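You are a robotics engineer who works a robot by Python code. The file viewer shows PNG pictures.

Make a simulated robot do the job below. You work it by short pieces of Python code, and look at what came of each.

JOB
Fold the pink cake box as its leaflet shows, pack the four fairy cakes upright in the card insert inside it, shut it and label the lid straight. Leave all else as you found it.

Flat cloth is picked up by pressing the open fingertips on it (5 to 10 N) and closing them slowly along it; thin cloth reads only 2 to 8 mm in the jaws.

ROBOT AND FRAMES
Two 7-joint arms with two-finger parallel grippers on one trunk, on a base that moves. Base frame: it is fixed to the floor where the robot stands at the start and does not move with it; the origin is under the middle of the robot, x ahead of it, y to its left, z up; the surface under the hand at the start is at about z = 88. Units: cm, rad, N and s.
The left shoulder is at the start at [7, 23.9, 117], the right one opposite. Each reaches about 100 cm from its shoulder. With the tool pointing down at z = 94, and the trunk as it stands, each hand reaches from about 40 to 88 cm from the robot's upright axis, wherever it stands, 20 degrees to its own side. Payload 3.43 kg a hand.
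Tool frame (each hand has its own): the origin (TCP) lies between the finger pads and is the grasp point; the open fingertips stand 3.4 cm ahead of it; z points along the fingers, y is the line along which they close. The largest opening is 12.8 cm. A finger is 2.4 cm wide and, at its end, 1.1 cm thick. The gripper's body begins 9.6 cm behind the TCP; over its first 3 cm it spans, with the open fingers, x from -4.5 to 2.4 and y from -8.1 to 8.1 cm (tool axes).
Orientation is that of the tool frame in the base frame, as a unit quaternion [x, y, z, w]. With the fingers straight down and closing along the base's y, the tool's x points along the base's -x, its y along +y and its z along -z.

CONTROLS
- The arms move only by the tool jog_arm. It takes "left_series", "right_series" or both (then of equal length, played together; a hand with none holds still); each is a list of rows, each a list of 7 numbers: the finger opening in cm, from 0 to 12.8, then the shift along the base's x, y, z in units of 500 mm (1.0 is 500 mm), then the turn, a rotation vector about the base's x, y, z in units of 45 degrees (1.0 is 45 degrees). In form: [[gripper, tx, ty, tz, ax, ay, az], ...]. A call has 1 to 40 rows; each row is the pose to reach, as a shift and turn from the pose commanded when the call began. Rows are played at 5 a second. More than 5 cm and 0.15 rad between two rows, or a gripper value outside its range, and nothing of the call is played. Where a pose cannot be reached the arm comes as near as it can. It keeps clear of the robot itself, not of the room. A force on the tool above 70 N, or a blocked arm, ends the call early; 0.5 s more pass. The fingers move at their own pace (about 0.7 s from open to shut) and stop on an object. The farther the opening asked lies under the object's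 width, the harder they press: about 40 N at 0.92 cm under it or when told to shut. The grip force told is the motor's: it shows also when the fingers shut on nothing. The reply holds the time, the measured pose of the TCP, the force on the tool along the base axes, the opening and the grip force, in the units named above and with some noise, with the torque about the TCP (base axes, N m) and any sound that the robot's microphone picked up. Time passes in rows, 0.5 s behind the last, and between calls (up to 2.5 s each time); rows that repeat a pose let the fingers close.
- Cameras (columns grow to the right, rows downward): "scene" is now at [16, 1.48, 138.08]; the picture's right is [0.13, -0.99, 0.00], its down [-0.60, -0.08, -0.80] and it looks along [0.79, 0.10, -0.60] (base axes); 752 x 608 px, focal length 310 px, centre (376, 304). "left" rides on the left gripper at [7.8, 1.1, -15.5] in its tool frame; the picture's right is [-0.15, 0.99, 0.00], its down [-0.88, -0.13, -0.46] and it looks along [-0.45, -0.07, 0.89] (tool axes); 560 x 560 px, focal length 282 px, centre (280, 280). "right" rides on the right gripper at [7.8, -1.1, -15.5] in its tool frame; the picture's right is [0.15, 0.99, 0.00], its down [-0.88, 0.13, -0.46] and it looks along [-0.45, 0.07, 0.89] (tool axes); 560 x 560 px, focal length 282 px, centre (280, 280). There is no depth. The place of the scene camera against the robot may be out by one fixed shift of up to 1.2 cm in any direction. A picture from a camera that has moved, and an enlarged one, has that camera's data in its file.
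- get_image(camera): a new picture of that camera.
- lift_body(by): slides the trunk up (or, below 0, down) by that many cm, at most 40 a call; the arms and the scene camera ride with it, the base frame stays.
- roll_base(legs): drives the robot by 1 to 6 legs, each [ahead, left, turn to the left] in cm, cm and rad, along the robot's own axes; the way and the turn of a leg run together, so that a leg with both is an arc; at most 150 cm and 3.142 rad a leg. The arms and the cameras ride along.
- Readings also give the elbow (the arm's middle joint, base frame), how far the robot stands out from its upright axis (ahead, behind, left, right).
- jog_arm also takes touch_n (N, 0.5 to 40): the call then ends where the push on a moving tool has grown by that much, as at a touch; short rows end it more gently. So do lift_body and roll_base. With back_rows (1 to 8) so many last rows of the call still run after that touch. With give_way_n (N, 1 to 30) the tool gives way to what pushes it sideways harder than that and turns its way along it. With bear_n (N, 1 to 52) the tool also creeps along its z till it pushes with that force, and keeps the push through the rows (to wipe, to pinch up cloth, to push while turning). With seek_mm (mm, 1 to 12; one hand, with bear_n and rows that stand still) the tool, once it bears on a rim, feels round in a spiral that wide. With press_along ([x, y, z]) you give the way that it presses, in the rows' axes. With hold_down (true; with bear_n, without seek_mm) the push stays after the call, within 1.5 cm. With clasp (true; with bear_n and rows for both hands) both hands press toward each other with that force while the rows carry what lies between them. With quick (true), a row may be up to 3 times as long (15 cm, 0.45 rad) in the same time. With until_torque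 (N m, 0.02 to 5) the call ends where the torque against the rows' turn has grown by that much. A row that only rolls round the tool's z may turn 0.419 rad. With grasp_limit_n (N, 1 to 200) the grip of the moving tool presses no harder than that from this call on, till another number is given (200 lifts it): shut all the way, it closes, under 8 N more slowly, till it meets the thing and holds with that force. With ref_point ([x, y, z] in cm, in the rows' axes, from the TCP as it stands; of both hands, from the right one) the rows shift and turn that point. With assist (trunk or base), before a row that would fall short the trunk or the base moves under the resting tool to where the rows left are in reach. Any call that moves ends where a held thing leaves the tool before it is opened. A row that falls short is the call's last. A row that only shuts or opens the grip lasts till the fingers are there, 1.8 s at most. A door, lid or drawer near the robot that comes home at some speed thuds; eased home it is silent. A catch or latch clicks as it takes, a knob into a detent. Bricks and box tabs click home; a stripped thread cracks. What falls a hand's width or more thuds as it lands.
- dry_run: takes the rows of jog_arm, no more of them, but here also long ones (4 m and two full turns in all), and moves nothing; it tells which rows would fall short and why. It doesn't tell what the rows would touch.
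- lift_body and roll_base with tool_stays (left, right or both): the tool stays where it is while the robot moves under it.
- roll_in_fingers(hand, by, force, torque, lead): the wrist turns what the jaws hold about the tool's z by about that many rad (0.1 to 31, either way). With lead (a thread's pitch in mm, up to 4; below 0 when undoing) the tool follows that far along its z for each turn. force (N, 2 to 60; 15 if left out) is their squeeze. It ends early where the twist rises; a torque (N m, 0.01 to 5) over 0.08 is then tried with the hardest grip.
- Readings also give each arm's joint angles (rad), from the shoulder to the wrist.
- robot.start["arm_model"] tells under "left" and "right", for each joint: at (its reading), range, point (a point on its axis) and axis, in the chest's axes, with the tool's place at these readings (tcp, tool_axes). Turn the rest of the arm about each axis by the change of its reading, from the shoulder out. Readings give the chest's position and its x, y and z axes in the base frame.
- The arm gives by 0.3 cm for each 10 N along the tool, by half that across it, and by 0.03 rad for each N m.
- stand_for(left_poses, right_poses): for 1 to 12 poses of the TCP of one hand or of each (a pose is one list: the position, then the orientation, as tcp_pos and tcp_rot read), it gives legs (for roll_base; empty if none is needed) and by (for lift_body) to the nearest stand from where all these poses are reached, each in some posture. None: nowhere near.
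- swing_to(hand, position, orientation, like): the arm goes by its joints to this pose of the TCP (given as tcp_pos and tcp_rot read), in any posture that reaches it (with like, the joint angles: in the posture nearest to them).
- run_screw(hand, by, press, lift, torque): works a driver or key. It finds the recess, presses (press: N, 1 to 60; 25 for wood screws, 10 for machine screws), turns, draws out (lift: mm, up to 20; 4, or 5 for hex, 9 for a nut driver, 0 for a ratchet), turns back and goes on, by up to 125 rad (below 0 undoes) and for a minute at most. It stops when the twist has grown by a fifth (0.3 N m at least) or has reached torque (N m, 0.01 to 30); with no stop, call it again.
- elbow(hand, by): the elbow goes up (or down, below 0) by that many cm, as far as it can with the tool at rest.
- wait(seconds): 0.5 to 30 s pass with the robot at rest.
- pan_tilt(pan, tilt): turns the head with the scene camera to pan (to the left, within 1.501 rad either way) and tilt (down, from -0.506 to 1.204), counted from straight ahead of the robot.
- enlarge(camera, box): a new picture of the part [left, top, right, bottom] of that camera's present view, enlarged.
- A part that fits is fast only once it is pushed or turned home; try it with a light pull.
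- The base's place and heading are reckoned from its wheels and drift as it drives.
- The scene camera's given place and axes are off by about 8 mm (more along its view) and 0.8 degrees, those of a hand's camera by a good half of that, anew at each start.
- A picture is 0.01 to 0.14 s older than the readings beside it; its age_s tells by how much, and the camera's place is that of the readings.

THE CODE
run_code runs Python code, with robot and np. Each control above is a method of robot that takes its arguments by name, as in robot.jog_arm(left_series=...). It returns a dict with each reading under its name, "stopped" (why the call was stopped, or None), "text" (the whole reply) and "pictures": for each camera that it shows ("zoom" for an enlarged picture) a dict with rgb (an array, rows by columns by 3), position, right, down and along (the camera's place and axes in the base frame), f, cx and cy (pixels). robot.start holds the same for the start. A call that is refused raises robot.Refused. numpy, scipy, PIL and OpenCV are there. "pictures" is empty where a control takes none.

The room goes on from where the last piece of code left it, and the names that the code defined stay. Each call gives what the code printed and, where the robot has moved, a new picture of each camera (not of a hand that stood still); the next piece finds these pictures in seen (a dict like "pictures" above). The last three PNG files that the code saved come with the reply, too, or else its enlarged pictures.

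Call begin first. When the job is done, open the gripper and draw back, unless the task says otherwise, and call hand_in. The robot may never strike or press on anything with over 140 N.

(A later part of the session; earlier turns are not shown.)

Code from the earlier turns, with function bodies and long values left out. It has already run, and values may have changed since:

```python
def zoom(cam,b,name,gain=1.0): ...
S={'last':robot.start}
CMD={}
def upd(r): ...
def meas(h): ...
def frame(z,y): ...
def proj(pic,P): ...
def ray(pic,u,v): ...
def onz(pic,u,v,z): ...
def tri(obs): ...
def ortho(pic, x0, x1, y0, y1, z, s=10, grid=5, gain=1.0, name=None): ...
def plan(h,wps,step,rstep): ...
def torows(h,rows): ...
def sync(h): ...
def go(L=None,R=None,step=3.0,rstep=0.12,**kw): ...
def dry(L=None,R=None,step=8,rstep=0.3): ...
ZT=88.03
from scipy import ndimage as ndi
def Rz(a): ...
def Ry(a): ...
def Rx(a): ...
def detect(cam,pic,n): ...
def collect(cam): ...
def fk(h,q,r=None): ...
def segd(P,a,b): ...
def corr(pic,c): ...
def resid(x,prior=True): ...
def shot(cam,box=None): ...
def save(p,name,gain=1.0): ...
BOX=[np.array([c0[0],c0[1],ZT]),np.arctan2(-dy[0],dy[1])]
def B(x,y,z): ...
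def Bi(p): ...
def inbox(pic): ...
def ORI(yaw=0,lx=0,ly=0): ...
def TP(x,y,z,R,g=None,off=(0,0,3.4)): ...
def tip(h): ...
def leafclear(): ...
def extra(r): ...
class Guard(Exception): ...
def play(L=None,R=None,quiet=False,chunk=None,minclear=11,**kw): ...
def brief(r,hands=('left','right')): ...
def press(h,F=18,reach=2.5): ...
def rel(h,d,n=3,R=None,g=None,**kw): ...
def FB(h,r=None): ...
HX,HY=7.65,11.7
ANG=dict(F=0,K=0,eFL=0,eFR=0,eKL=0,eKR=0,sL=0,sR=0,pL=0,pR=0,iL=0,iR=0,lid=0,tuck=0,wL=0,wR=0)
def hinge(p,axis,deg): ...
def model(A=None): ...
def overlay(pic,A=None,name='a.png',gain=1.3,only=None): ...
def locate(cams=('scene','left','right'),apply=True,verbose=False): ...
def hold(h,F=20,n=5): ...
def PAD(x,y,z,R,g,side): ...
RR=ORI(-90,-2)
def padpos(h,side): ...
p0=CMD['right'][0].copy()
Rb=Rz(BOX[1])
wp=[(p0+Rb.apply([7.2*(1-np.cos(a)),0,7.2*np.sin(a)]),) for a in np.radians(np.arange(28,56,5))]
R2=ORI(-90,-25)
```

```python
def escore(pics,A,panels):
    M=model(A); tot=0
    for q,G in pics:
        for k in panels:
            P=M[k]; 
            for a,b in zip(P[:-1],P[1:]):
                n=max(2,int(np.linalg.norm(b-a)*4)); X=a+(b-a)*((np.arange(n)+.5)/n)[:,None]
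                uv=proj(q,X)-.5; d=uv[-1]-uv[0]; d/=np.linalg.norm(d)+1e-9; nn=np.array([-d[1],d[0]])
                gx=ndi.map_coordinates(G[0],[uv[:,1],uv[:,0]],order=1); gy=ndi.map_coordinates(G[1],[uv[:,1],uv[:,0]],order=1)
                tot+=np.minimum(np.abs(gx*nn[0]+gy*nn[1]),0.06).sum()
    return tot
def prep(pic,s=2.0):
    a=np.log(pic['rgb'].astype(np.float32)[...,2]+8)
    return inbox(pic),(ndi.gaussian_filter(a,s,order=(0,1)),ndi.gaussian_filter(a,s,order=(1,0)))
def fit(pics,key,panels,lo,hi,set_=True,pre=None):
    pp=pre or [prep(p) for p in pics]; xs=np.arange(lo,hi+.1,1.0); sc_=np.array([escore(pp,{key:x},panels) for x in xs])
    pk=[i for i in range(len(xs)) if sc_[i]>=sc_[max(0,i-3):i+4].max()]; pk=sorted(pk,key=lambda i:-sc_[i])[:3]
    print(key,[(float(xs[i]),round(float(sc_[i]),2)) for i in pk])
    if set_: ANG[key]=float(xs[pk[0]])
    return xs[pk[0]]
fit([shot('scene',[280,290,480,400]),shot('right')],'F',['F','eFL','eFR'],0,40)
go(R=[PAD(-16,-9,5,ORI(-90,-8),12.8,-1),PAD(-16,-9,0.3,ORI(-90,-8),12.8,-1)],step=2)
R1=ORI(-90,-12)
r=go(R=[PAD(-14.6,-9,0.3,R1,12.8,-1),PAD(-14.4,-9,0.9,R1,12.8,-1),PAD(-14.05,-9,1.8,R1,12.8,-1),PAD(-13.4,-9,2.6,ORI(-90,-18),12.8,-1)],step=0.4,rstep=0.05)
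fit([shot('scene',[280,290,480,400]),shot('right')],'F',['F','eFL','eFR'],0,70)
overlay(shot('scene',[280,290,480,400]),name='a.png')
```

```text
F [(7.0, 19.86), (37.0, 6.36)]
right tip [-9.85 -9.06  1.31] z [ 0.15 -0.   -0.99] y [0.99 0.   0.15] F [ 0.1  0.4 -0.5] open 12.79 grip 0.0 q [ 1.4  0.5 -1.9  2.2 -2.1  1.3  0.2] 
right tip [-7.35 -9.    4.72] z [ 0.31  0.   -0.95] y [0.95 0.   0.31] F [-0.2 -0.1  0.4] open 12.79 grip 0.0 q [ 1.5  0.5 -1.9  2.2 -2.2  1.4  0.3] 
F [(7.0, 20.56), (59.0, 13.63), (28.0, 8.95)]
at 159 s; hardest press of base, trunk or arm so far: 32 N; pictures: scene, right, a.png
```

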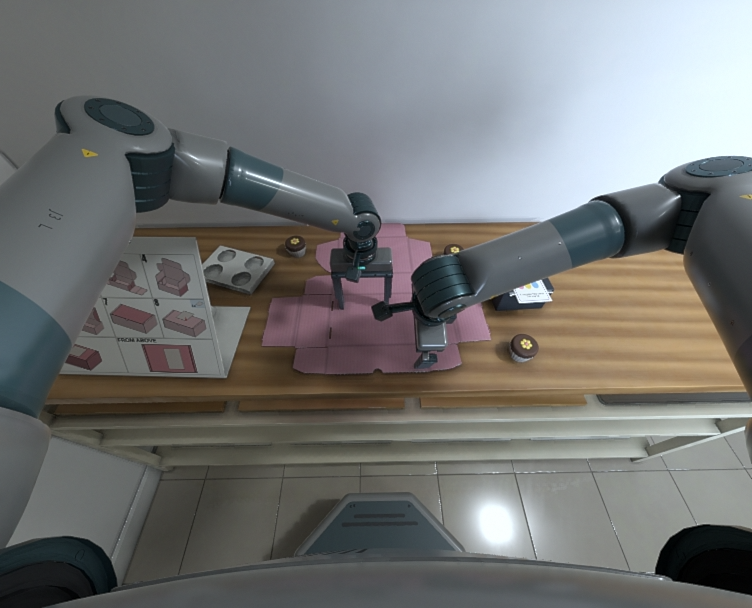

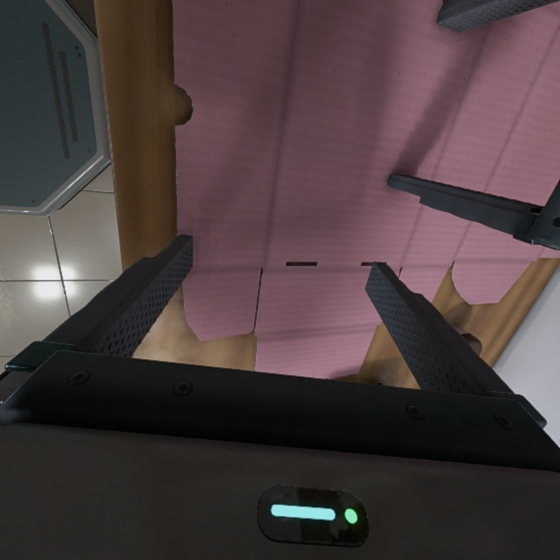

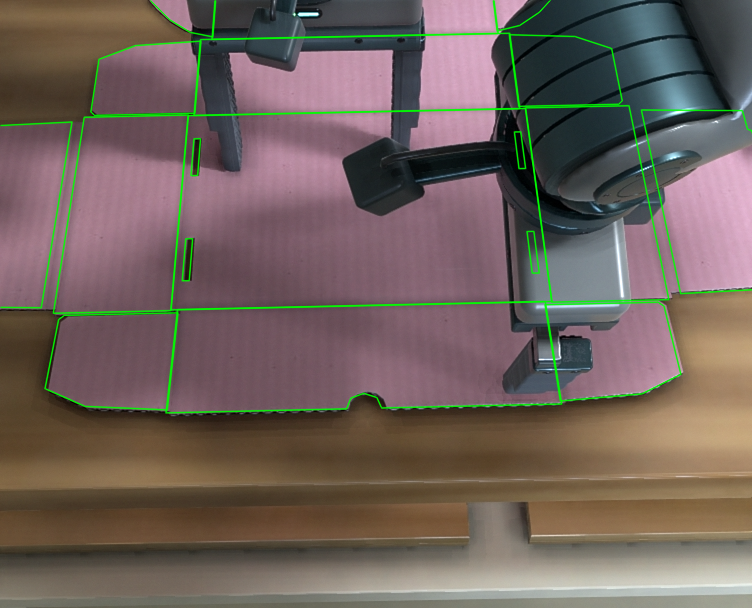

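```python
R1=ORI(-90,-25)
go(R=[PAD(-16,-9,3,R1,12.8,-1),PAD(-16,-9,0.5,R1,12.8,-1)],step=2)
r=go(R=[PAD(-14.3,-9,0.5,R1,12.8,-1)]*3,step=0.4)
r=go(R=[PAD(-14.05,-9,1.43,R1,12.8,-1),PAD(-13.7,-9,2.25,R1,12.8,-1),PAD(-13.1,-9,2.9,R1,12.8,-1)],step=0.4)
r=go(R=[PAD(-12.2,-9,3.3,R1,12.8,-1)],step=0.4)
fit([shot('scene',[280,290,480,400]),shot('right')],'F',['F','eFL','eFR'],0,70)
overlay(shot('scene',[280,290,480,400]),name='a.png')
```

```text
right tip [-10.55  -9.08   3.29] z [ 0.42  0.   -0.91] y [0.91 0.   0.42] F [-0.9  0.5 -0.2] open 12.79 grip 0.0 q [ 1.4  0.4 -2.   2.4 -2.4  1.6  0.5] 
right tip [-8.79 -9.15  3.25] z [ 0.42  0.   -0.91] y [0.91 0.   0.42] F [ 0.   1.2 -0.3] open 12.75 grip 0.6 q [ 1.4  0.5 -2.   2.3 -2.4  1.5  0.4] 
right tip [-7.87 -9.17  5.66] z [ 0.41  0.   -0.91] y [0.91 0.   0.41] F [-8.4 -1.4  0.4] open 12.81 grip 1.3 q [ 1.4  0.5 -1.9  2.3 -2.3  1.5  0.4] 
right tip [-6.97 -9.2   5.97] z [ 0.4  -0.   -0.92] y [0.92 0.01 0.4 ] F [-11.4  -3.1   1.7] open 12.81 grip 1.8 q [ 1.5  0.5 -1.9  2.3 -2.3  1.5  0.4] 
F [(34.0, 12.45), (23.0, 7.66), (61.0, 6.53)]
at 165 s; hardest press of base, trunk or arm so far: 32 N; pictures: scene, right, a.png
```

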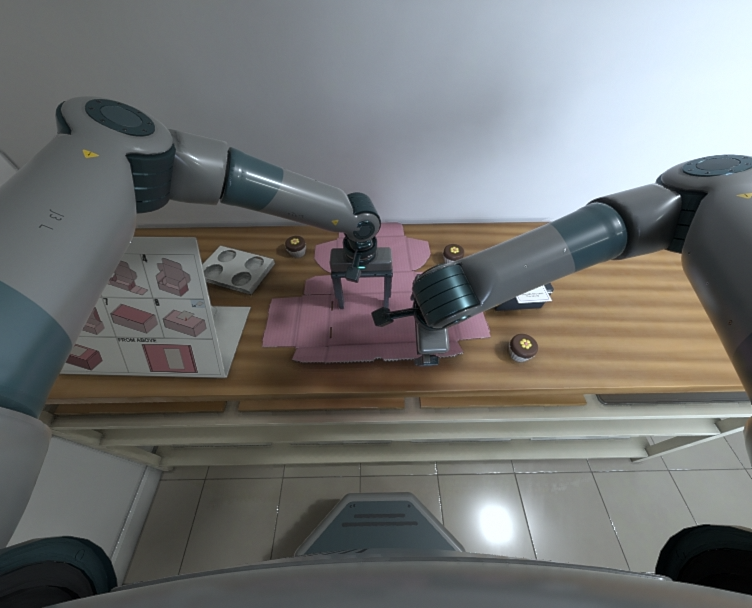

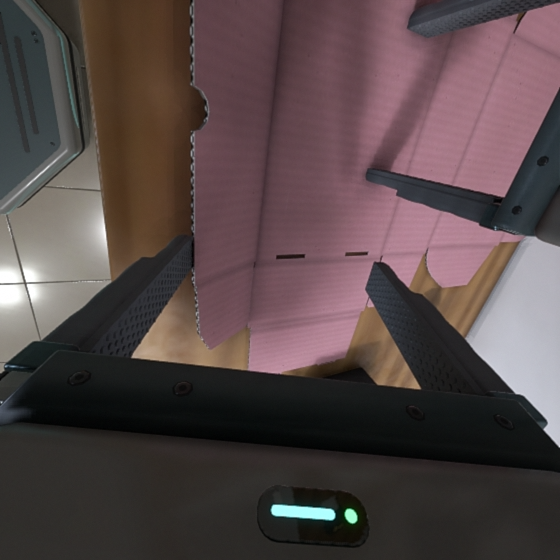

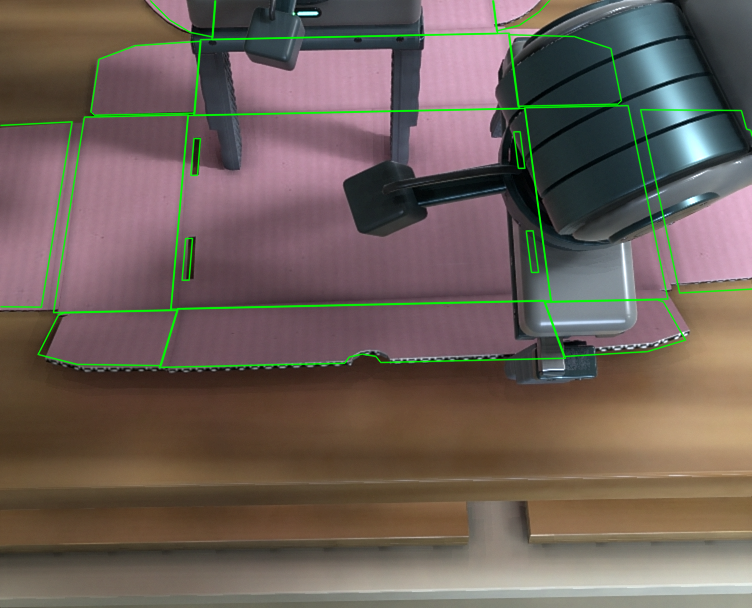

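```python
r=go(R=[PAD(-11.9,-9,4.0,R1,12.8,-1),PAD(-11.2,-9,4.6,R1,12.8,-1)],step=0.4)
r=go(R=[PAD(-10,-9,4.8,R1,12.8,-1)],step=0.4)
r=go(R=[PAD(-7.0,-9,4.8,R1,12.8,-1)]*3,step=0.6); print(padpos('right',-1))
locate()
fit([shot('scene',[280,290,480,400]),shot('right')],'F',['F','eFL','eFR'],60,120)
overlay(shot('scene',[280,290,480,400]),name='a.png')
r=go(R=[PAD(-13.5,-9,3.0,R1,12.8,-1)]*3,step=1); print(padpos('right',-1))
fit([shot('scene',[280,290,480,400]),shot('right')],'F',['F','eFL','eFR'],30,110)
overlay(shot('scene',[280,290,480,400]),name='b.png')
overlay(shot('right'),name='c.png')
```

```text
right tip [-5.89 -9.14  7.44] z [ 0.41 -0.   -0.91] y [0.91 0.01 0.41] F [-6.4 -0.1  0.7] open 12.81 grip 1.6 q [ 1.5  0.5 -1.9  2.3 -2.3  1.5  0.3] 
right tip [-4.56 -9.18  7.6 ] z [ 0.42  0.   -0.91] y [0.91 0.   0.42] F [-4.7  1.   0.8] open 12.81 grip 1.5 q [ 1.5  0.5 -1.9  2.3 -2.3  1.4  0.3] 
right tip [-1.56 -9.11  7.73] z [ 0.41  0.   -0.91] y [0.91 0.   0.41] F [-4.5  0.7  2.9] open 12.81 grip 2.0 q [ 1.5  0.5 -1.9  2.2 -2.2  1.4  0.2] 
[-7.39 -9.12  5.1 ]
shift [ 0.32 -0.19] turn deg 1.5 n 6 err 0.19
F [(60.0, 18.97), (85.0, 17.07), (74.0, 8.97)]
right tip [-7.79 -9.21  5.74] z [ 0.42 -0.01 -0.91] y [ 0.91 -0.02  0.42] F [-1.1 -0.3  1.1] open 12.8 grip 0.0 q [ 1.4  0.5 -1.9  2.3 -2.4  1.5  0.4] 
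[-13.58  -9.07   3.03]
F [(51.0, 18.93), (67.0, 14.33), (60.0, 14.09)]
at 172 s; hardest press of base, trunk or arm so far: 32 N; pictures: scene, right, a.png, b.png, c.png
```

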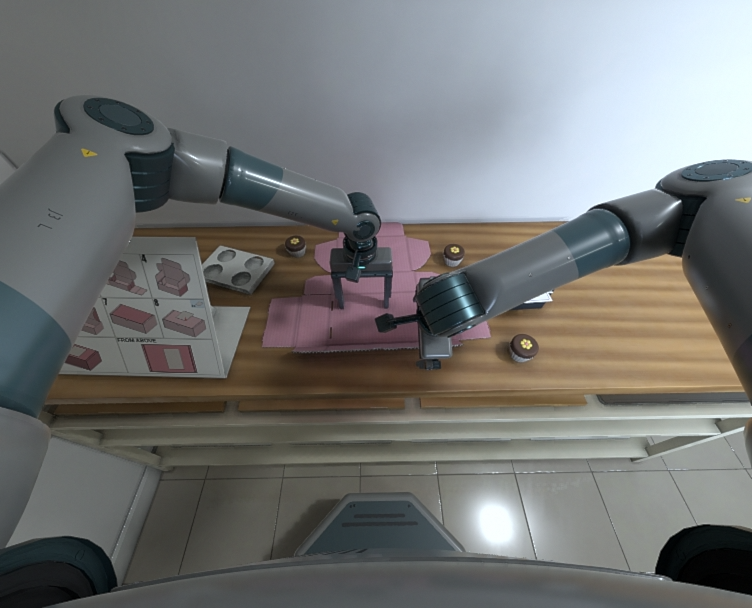

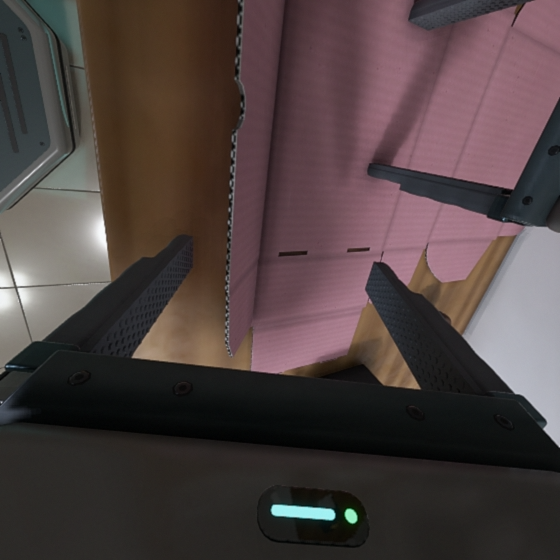

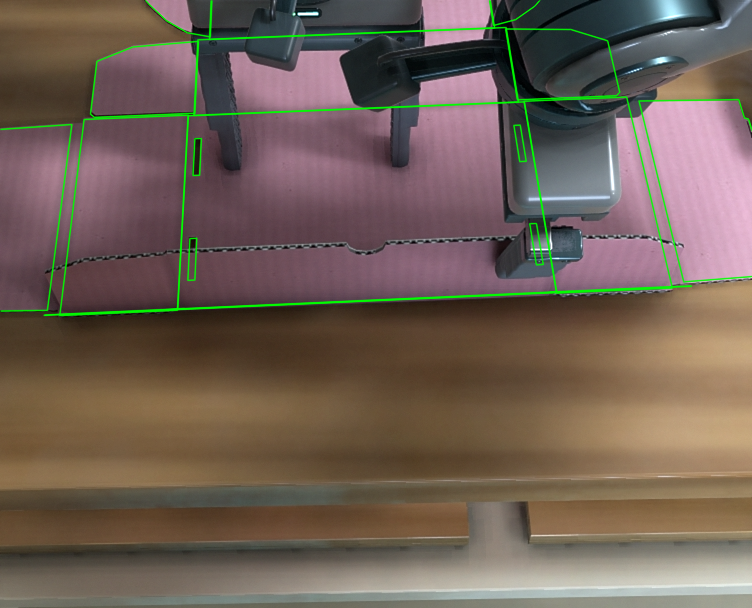

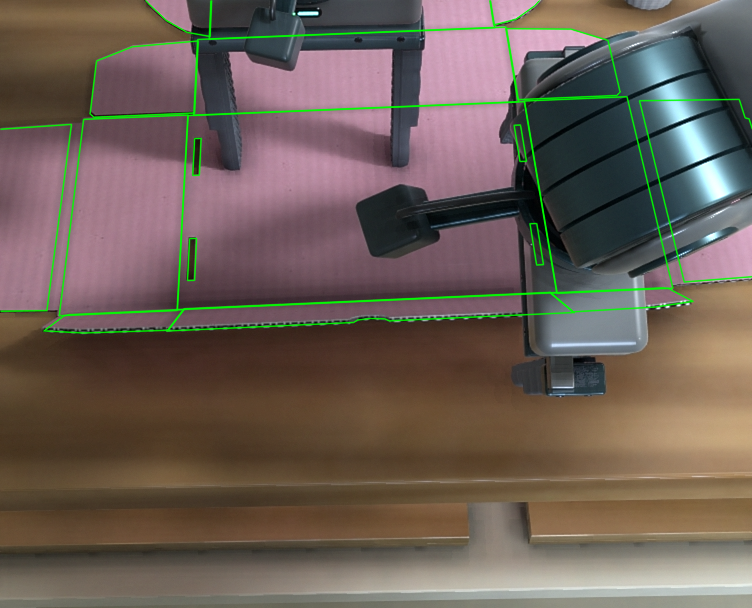

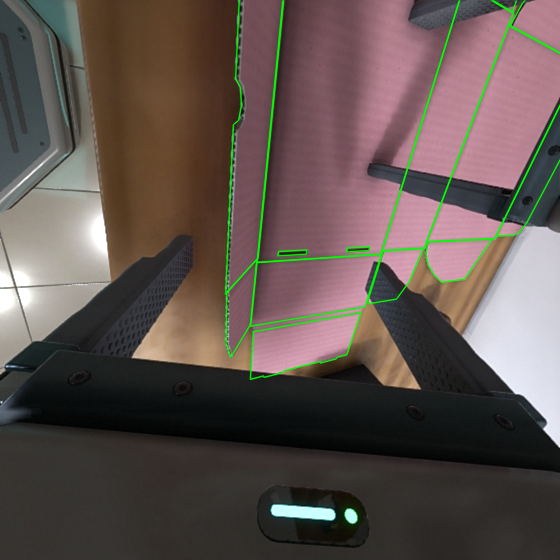

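```python
R1=ORI(-90,-25)
def fpos(a,r=5.5,t=0.15):
    a=np.radians(a); return (-HX-r*np.cos(a)-t*np.sin(a), r*np.sin(a)-t*np.cos(a)+0.12)
def fpath(angs,y=-9,g=7,R=None,r=5.5,c=0.25):
    return [PAD(fpos(a,r,0.15-c)[0],y,fpos(a,r,0.15-c)[1],R or R1,g,-1) for a in angs]
go(R=[PAD(-13.5,-9,3.2,R1,7,-1)]*3)
r=go(R=fpath([45,55,70,85,100]),step=0.8)
r=go(R=fpath([110,120,128,128,128]),step=0.6); print(padpos('right',-1))
fit([shot('scene',[280,290,480,400]),shot('right')],'F',['F','eFL','eFR'],100,140)
overlay(shot('scene',[280,290,480,400]),name='a.png')
r=go(R=fpath([120,105,90,75,60,55]),step=1); print(padpos('right',-1))
fit([shot('scene',[280,290,480,400]),shot('right')],'F',['F','eFL','eFR'],65,120)
overlay(shot('scene',[280,290,480,400]),name='b.png')
overlay(shot('right'),name='c.png')
```

```text
right tip [-10.44  -9.2    4.68] z [ 0.42 -0.   -0.91] y [0.91 0.   0.42] F [ 0.1 -0.   0.4] open 6.97 grip 0.1 q [ 1.4  0.5 -2.   2.4 -2.4  1.5  0.4] 
right tip [-3.74 -9.07  7.11] z [ 0.42  0.   -0.91] y [0.91 0.   0.42] F [-3.7 -1.1  2.2] open 7.0 grip 1.0 q [ 1.5  0.5 -1.9  2.2 -2.3  1.4  0.3] 
right tip [-1.32 -9.14  6.19] z [ 0.42  0.   -0.91] y [0.91 0.   0.42] F [-3.3  0.6  3.8] open 6.99 grip 0.4 q [ 1.5  0.5 -1.9  2.1 -2.3  1.4  0.2] 
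[-4.5  -9.14  4.73]
F [(124.0, 14.3), (101.0, 9.0)]
right tip [-7.53 -9.04  6.24] z [ 0.42  0.   -0.91] y [0.91 0.   0.42] F [-0.1 -0.2  0.8] open 6.98 grip 0.0 q [ 1.5  0.5 -1.9  2.3 -2.3  1.5  0.4] 
[-10.7   -9.04   4.76]
F [(67.0, 15.6), (81.0, 14.59), (104.0, 7.7)]
at 180 s; hardest press of base, trunk or arm so far: 32 N; pictures: scene, right, a.png, b.png, c.png
```

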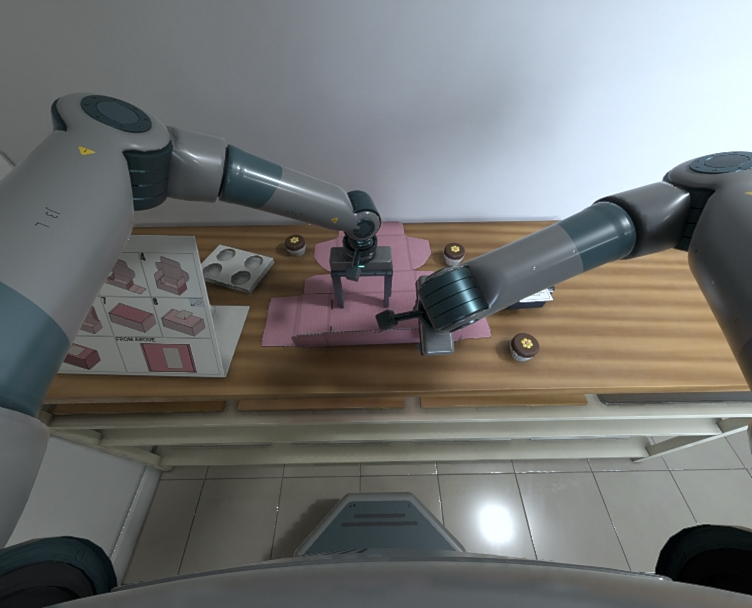

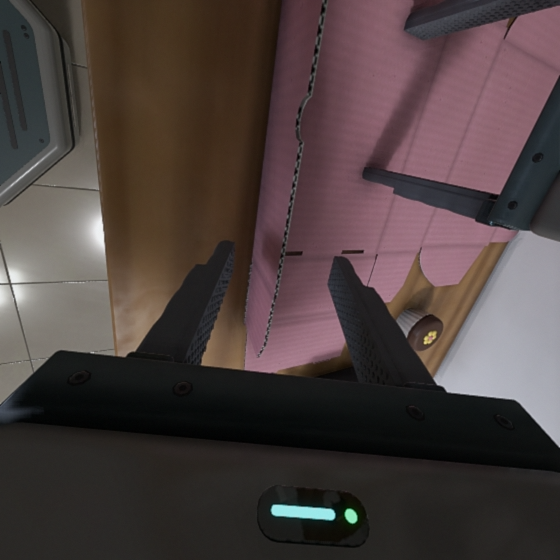

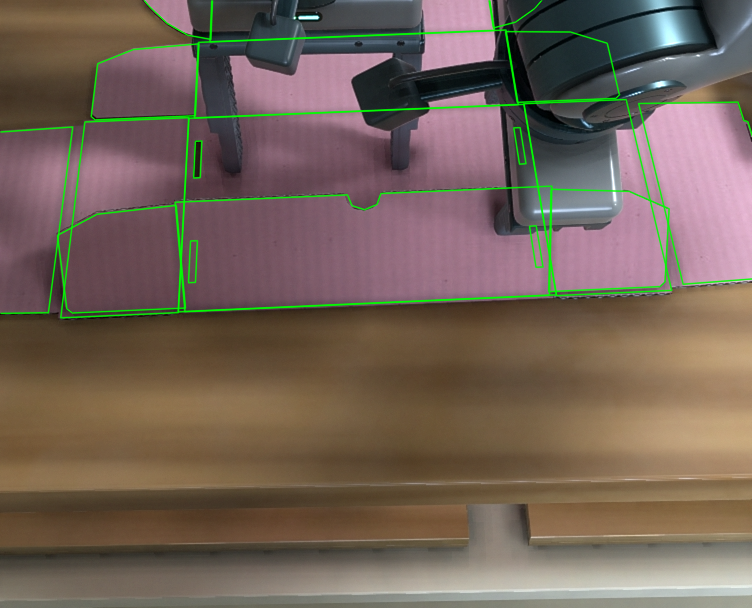

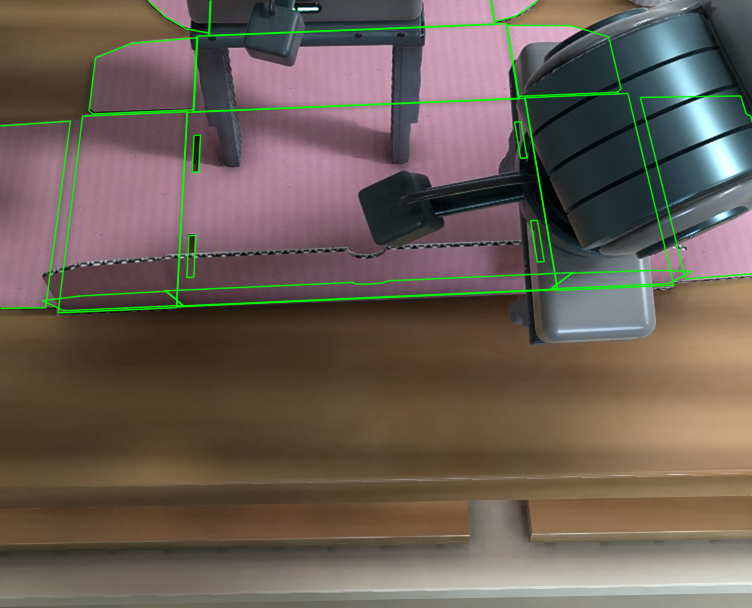

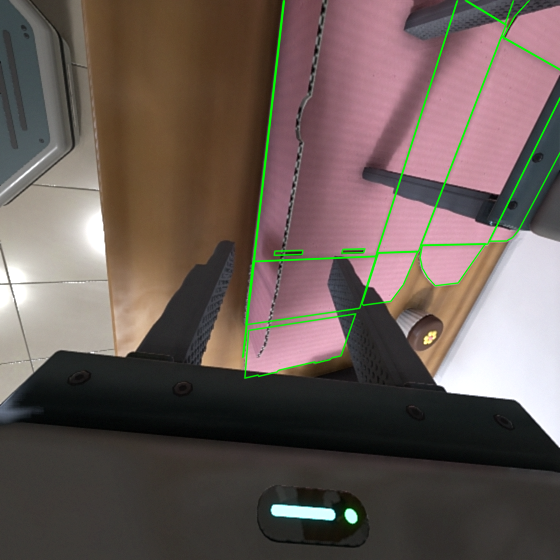

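```python
r=go(R=fpath([70,85,100,115,125,133,138,138,138,138]),step=0.8); print(padpos('right',-1))
fit([shot('scene',[280,290,480,400]),shot('right')],'F',['F','eFL','eFR'],110,150)
upd(robot.wait(seconds=2))
r=go(R=fpath([130,120,105,90,75,65]),step=1); print(padpos('right',-1))
fit([shot('scene',[280,290,480,400]),shot('right')],'F',['F','eFL','eFR'],75,120)
upd(robot.wait(seconds=20))
fit([shot('scene',[280,290,480,400]),shot('right')],'F',['F','eFL','eFR'],75,120)
overlay(shot('scene',[280,290,480,400]),name='b.png')
overlay(shot('right'),name='c.png')
```

```text
right tip [-0.49 -9.15  5.55] z [ 0.42  0.   -0.91] y [0.91 0.   0.42] F [-3.8 -0.1  5.8] open 6.98 grip 0.7 q [ 1.5  0.5 -1.9  2.1 -2.3  1.3  0.2] 
[-3.67 -9.16  4.09]
F [(133.0, 12.81), (150.0, 10.25), (110.0, 8.61)]
right tip [-6.81 -8.99  6.55] z [ 0.42  0.   -0.91] y [0.91 0.   0.42] F [-0.6  0.2  0.1] open 6.98 grip 0.1 q [ 1.5  0.5 -1.9  2.3 -2.3  1.5  0.3] 
[-9.97 -9.    5.07]
F [(101.0, 14.99), (75.0, 8.41), (120.0, 7.26)]
F [(101.0, 14.64), (75.0, 8.29), (120.0, 7.09)]
at 208 s; hardest press of base, trunk or arm so far: 32 N; pictures: scene, right, b.png, c.png
```

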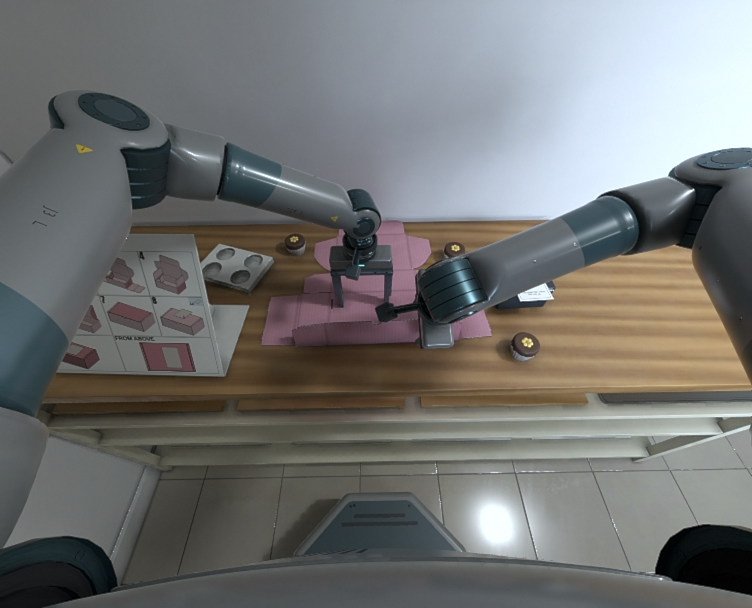

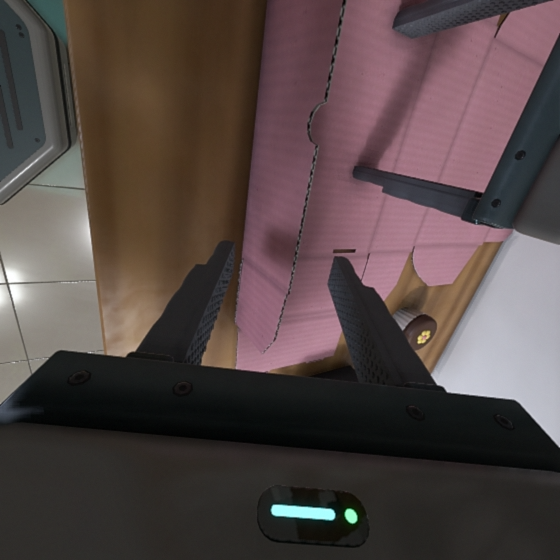

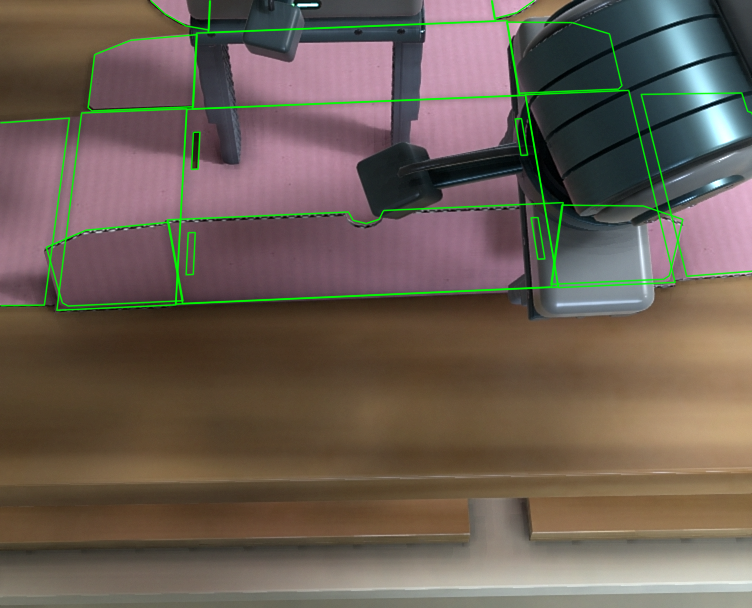

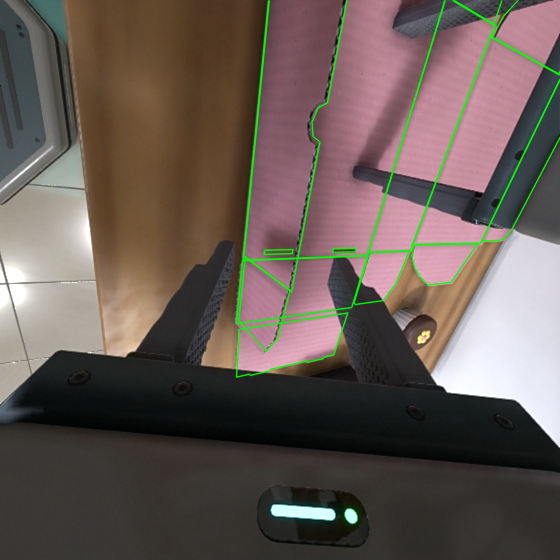

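```python
R0=ORI(-90,-3)
def ipath(angs,y=-9,g=7,R=None,r=5.5):
    return [PAD(fpos(a,r,-0.1)[0],y,fpos(a,r,-0.1)[1],R or R0,g,1) for a in angs]
go(R=ipath([118]),step=1)
for tgt in (76,70,64,58,52):
    r=go(R=ipath([100,88,tgt,tgt,tgt]),step=0.7,quiet=True); f=FB('right')
    r=go(R=ipath([88,100,112,112]),step=0.9,quiet=True)
    print(tgt,f); a=fit([shot('scene',[280,290,480,400]),shot('right')],'F',['F','eFL','eFR'],78,110)
    if a<=91: break
overlay(shot('scene',[280,290,480,400]),name='b.png')
overlay(shot('right'),name='c.png')
```

```text
right tip [-8.59 -8.99  4.82] z [ 0.06  0.   -1.  ] y [ 1.   -0.    0.06] F [-0.4 -0.7 -0.3] open 6.98 grip 0.0 q [ 1.5  0.5 -1.9  2.1 -1.8  1.3  0. ] 
76 [ 2.2 -0.3  0.2]
F [(85.0, 14.62), (79.0, 13.32), (98.0, 6.7)]
at 213 s; hardest press of base, trunk or arm so far: 32 N; pictures: scene, right, b.png, c.png
```

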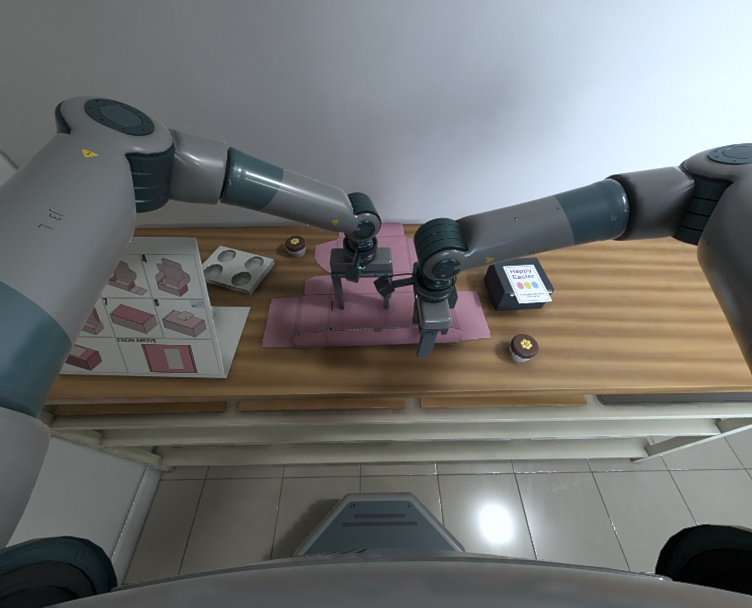

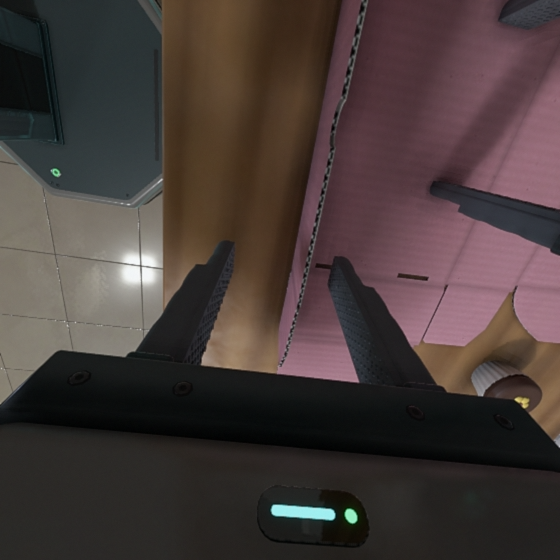

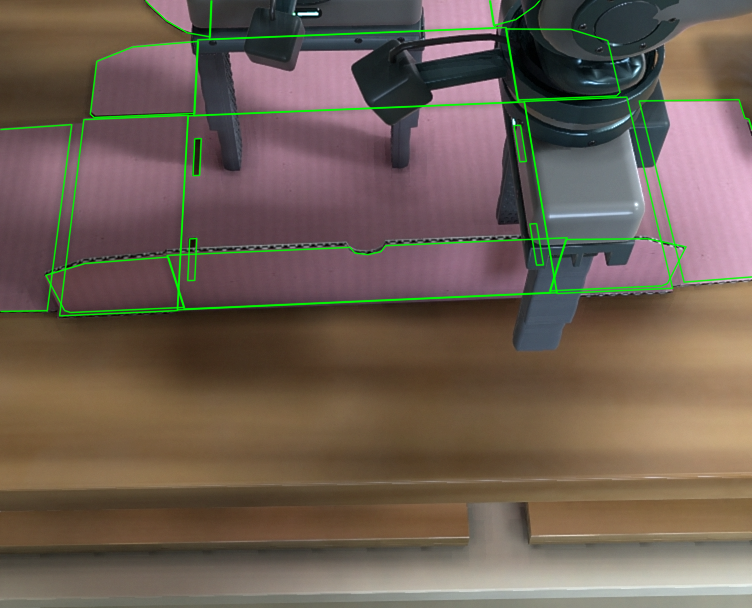

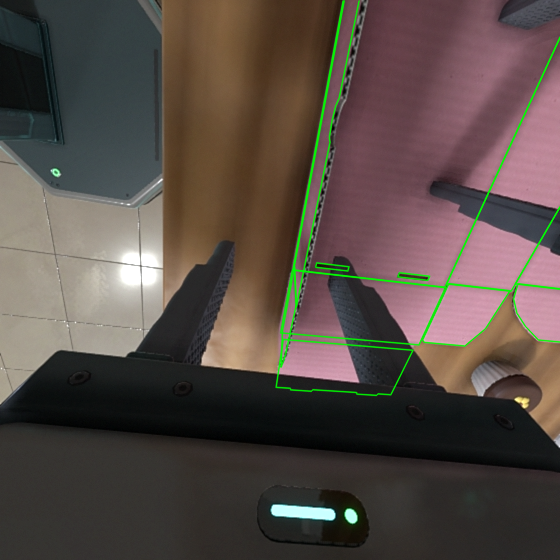

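```python
ANG['F']=87
go(R=[(CMD['right'][0]+[0,0,8],),TP(-5,-28,22,ORI(0),12.8)])
locate()
C_new=np.array([50.1,-13.85,ZT]); th_new=0.095
def drag(h,C_new,th_new,F=10,n=14):
    sync(h); p,R,g=CMD[h]; C0,t0=BOX[0].copy(),BOX[1]; loc=Bi(p); rows=[]
    for t in list(np.linspace(0,1,n+1)[1:])+[1]:
        th=t0+(th_new-t0)*t; C=C0+(C_new-C0)*t
        rows.append((C+Rz(th).apply(loc),Rz(th-t0)*R,g))
    k='L' if h=='left' else 'R'
    r=play(**{k:rows},bear_n=F)
    BOX[0]=C_new.copy(); BOX[1]=th_new
    return r
print(BOX)
drag('left',C_new,th_new)
locate()
overlay(shot('scene',[230,200,520,410]),name='a.png')
```

```text
right tip [ -5.1  -28.24  22.07] z [-0.  0. -1.] y [0. 1. 0.] F [-0.4 -0.2  0.6] open 12.77 grip 0.0 q [ 1.8  0.9 -1.7  2.  -1.4  1.5 -2.1] 
shift [ 0.01 -0.02] turn deg -0.05 n 7 err 0.22
[array([ 59.12733677, -13.20667194,  88.03      ]), np.float64(0.1262918168789748)]
left tip [-5.06  3.37  0.28] z [ 0.01  0.   -1.  ] y [0.07 1.   0.  ] F [ 4.7 -0.4 11.5] open 10.03 grip 0.1 q [ 1.6  0.2 -2.2  1.8 -1.7  1.  -1.6] leaf [21.2, 18.6, 29.8]
too few
at 221 s; hardest press of base, trunk or arm so far: 32 N; pictures: scene, right, left, a.png
```

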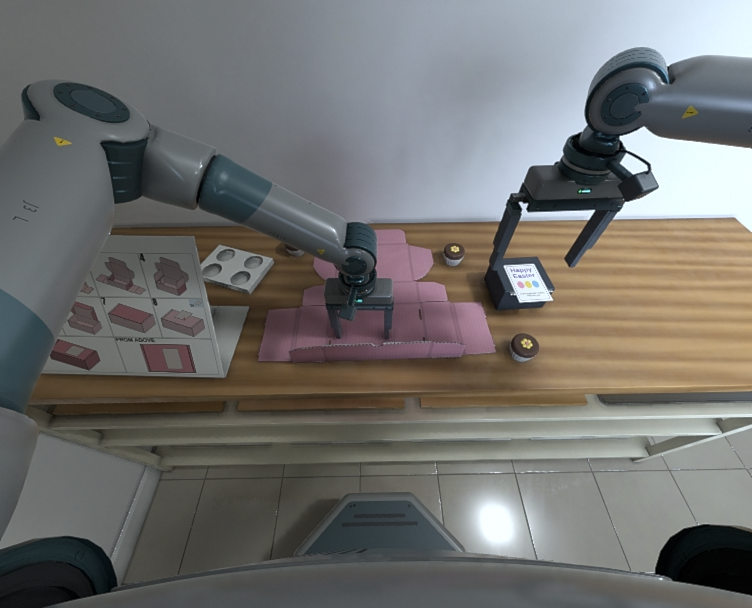

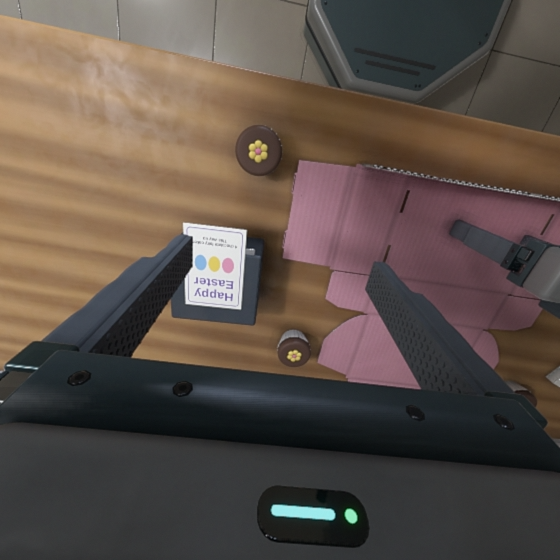

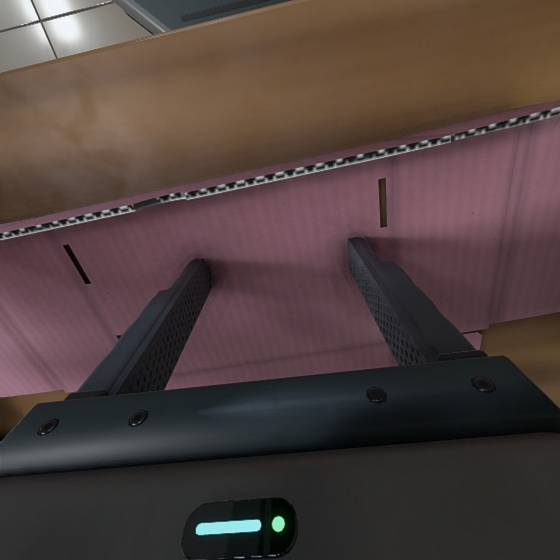

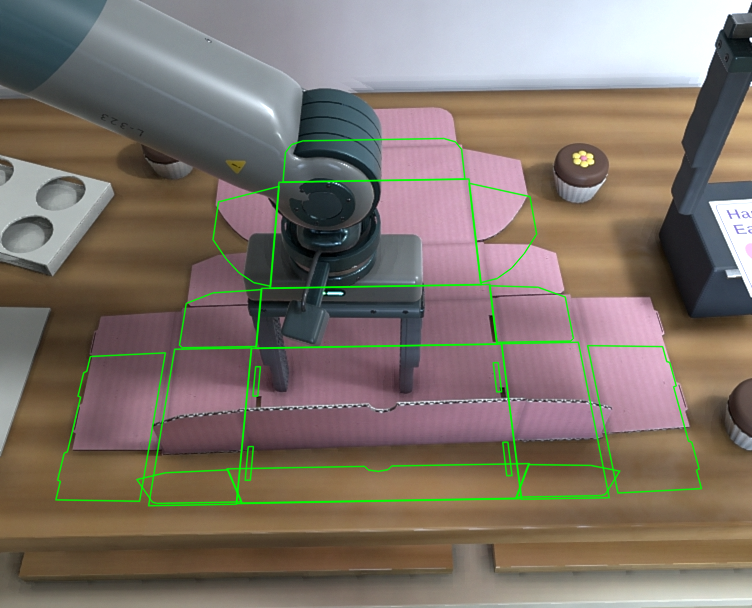

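```python
sync('left')
RL=ORI(0)
print(tip('left'))
go(L=[TP(4.0,2,0.9,RL,10)])
dry(L=TP(-6.3,0,0.8,RL,10))
go(L=[TP(2.5,0,0.8,RL,10),TP(-6.3,0,0.8,RL,10),TP(-6.3,0,0.8,RL,10)],step=0.7)
go(L=[TP(-3,0,1.5,RL,10),TP(3,0,6,RL,12.8)],step=1.5)
locate(verbose=True)
overlay(shot('scene',[230,200,520,410]),name='a.png')
```

```text
[3.88 2.99 0.28]
left tip [4.07 2.12 0.45] z [-0.  0. -1.] y [0. 1. 0.] F [-0.5  0.2 -0.2] open 10.03 grip 0.1 q [ 1.6  0.2 -2.2  1.8 -1.6  1.  -1.6] leaf [21.1, 18.9, 30.7]
every row is in reach
left tip [-6.2   0.08  0.4 ] z [-0.  0. -1.] y [0. 1. 0.] F [0.  0.1 0.1] open 10.03 grip 0.2 q [ 1.6  0.2 -2.2  2.1 -1.8  1.  -1.2] leaf [21.1, 20.6, 33.1]
left tip [ 2.83 -0.07  5.6 ] z [-0. -0. -1.] y [ 0.  1. -0.] F [-0.7  0.8 -0.2] open 12.78 grip 0.0 q [ 1.7  0.2 -2.1  1.9 -1.6  1.  -1.5] leaf [24.5, 22.8, 32.8]
scene sBL [-0.19 -0.19] 1.25
scene sBR [-0.23 -0.17] 1.33
left sFL [ 0.01 -0.18] 1.66
left sFR [ 0.01 -0.13] 1.55
right sFR [-0.23 -0.27] 1.62
right sBR [-0.27 -0.3 ] 1.47
shift [-0.14 -0.21] turn deg -0.23 n 6 err 0.2
at 229 s; hardest press of base, trunk or arm so far: 32 N; pictures: scene, left, a.png
```

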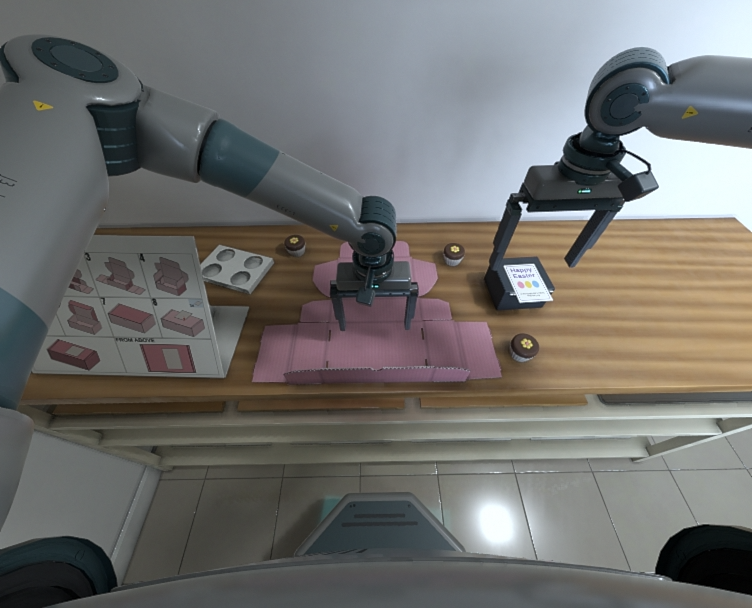

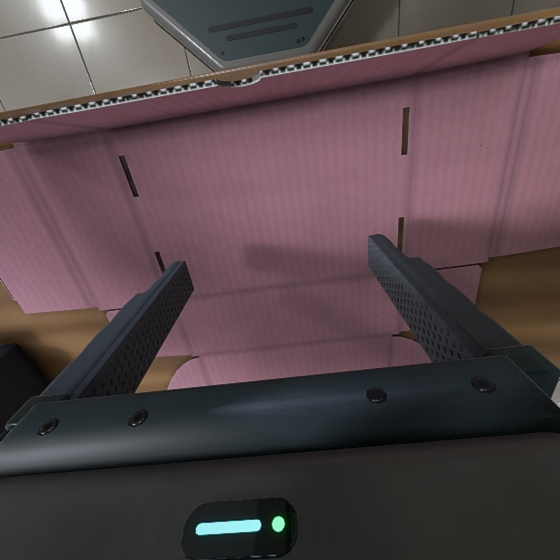

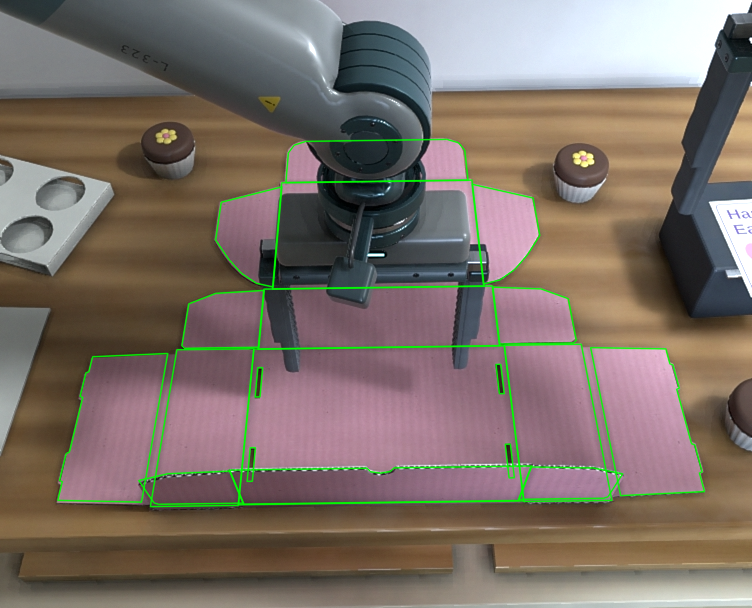

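```python
def settle(h):
    ps=[];
    for i in range(2):
        r=upd(robot.wait(seconds=0.5)); ps.append(r[h+'_tcp_pos'])
    d=np.mean(ps,axis=0)-CMD[h][0]
    CMD[h][0]=np.mean(ps,axis=0); CMD[h][1]=meas(h)[1]
    return d.round(2)
def touch(h,d,F=2.5,step=0.2):
    k='L' if h=='left' else 'R'
    r=go(**{k:(CMD[h][0]+Rz(BOX[1]).apply(d),)},step=step,touch_n=F,quiet=True)
    if not r['stopped']: print('NO TOUCH')
    return r
def extra(r):
    keys=('time','left_','right_','trunk travel','robot x','stands out','chest','head pan','left joints allow','right joints allow','at ','hardest press of base, trunk or arm so far: 32 N')
    return [l.replace('the force on the tool changed by as much as was asked; the commanded pose now lies on the row\'s line, as far along as the tool got','touch') for l in r['text'].split('\n') if l.strip() and not l.startswith(keys)]
print(settle('left'))
go(L=TP(4.5,0.5,1.0,ORI(0),12.8)); touch('left',[0,0,-2]); hold('left',35)
RR=ORI(0,0,-2.5)
dry(R=[PAD(31.5,-11,15,RR,12.8,-1),PAD(31.5,-11,0,RR,12.8,-1)])
```

```text
[-0.15 -0.07 -0.39]
left tip [4.57 0.53 0.92] z [-0. -0. -1.] y [-0.  1. -0.] F [0.1 0.5 0.4] open 12.78 grip 0.1 q [ 1.6  0.2 -2.1  1.8 -1.6  1.  -1.6] leaf [21.2, 19.7, 32.4]
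  | stopped in row 6 (left hand): touch
[]
left tip [4.61 0.51 0.29] z [ 0.  0. -1.] y [-0.  1.  0.] F [-3.9  4.4 35.7] open 12.78 grip 0.0 q [ 1.6  0.2 -2.1  1.8 -1.6  1.  -1.6] leaf [20.8, 19.4, 32.4]
right hand would fall short: row 7 (row 7: the arm is stretched; short by 0.9 cm and 0.0 rad; the last pose is in reach with the trunk moved by -5.0 cm; with assist the robot looks for a place from which the rows are in reach)
at 234 s; hardest press of base, trunk or arm so far: 32 N; pictures: scene, left
```

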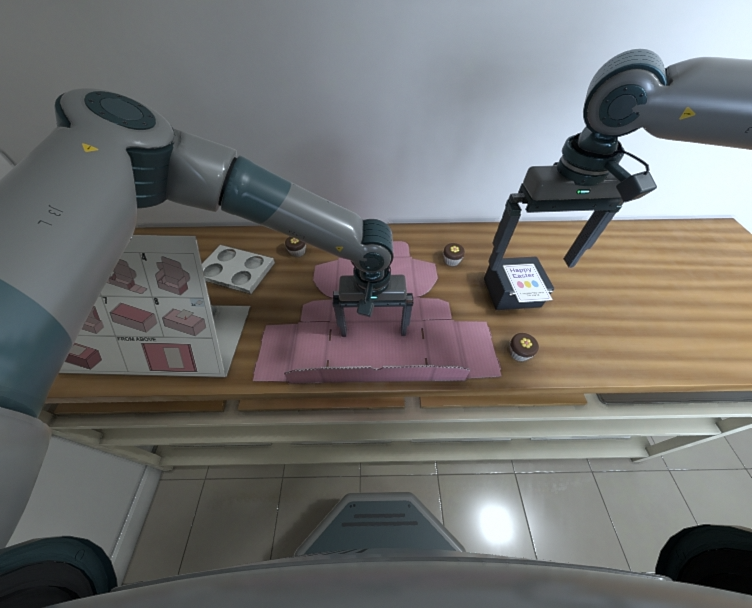

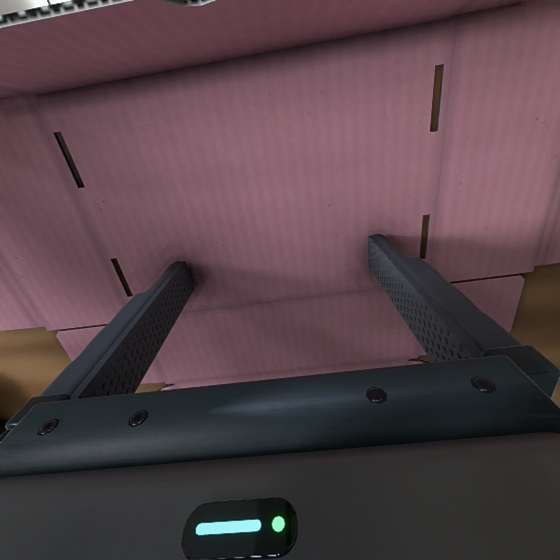

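```python
go(L=TP(0,0.5,4,ORI(0),12.8))
r=upd(robot.roll_base(legs=[[4.5,0,0]])); print(extra(r),r['robot x, y, heading']); settle('left'); settle('right')
locate(verbose=True)
go(L=TP(4.5,0.5,1.0,ORI(0),12.8)); touch('left',[0,0,-2]); hold('left',35)
RR=ORI(0,0,-2.5)
dry(R=[PAD(31.5,-11,15,RR,12.8,-1),PAD(31.5,-11,0,RR,12.8,-1)])
go(R=[PAD(31.5,-18,18,RR,12.8,-1),PAD(31.5,-11,10,RR,12.8,-1),PAD(31.5,-11,1.5,RR,12.8,-1)])
print(settle('right'),padpos('right',-1))
overlay(shot('right'),name='a.png')
```

```text
! left off by 1.34 cm 0.004 rad
left tip [0.12 0.56 2.67] z [-0. -0. -1.] y [-0.  1. -0.] F [ 0.1  0.3 -0.5] open 12.78 grip 0.0 q [ 1.7  0.2 -2.1  1.9 -1.7  1.  -1.4] leaf [22.3, 21.0, 32.6]
[] [6.1, -18.42, 0.096]
scene sFL [-0.19 -0.01] 1.14
scene sFR [-0.1  -0.02] 1.19
scene sBR [-0.46  0.03] 1.36
left sFL [-0.39 -0.  ] 1.77
left sBL [-0.3   0.01] 1.47
left sFR [-0.33 -0.07] 1.56
left sBR [-0.27 -0.01] 1.38
right sFR [-0.42 -0.  ] 1.75
right sBR [-0.38  0.  ] 1.55
shift [-0.31 -0.01] turn deg -0.06 n 9 err 0.22
left tip [4.6  0.66 0.95] z [-0. -0. -1.] y [-0.  1. -0.] F [-0.5  0.5  0. ] open 12.78 grip 0.1 q [ 1.6  0.2 -2.1  1.9 -1.7  1.  -1.4] leaf [20.0, 18.8, 32.5]
  | stopped in row 6 (left hand): touch
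[]
left tip [4.67 0.53 0.24] z [ 0.  0. -1.] y [-0.01  1.    0.  ] F [-2.6  4.4 34.9] open 12.77 grip 0.0 q [ 1.6  0.2 -2.1  1.9 -1.7  1.  -1.4] leaf [19.4, 18.2, 32.5]
every row is in reach
right tip [31.14 -4.4   1.9 ] z [ 0.    0.04 -1.  ] y [-0.    1.    0.04] F [ 0.3  0.1 -0.2] open 12.77 grip 0.1 q [ 1.4  0.1 -1.8  0.9 -1.5  1.3 -2.4] 
[-0.38  0.17  0.13] [ 31.16 -10.78   1.64]
at 247 s; hardest press of base, trunk or arm so far: 32 N; pictures: scene, right, left, a.png
```

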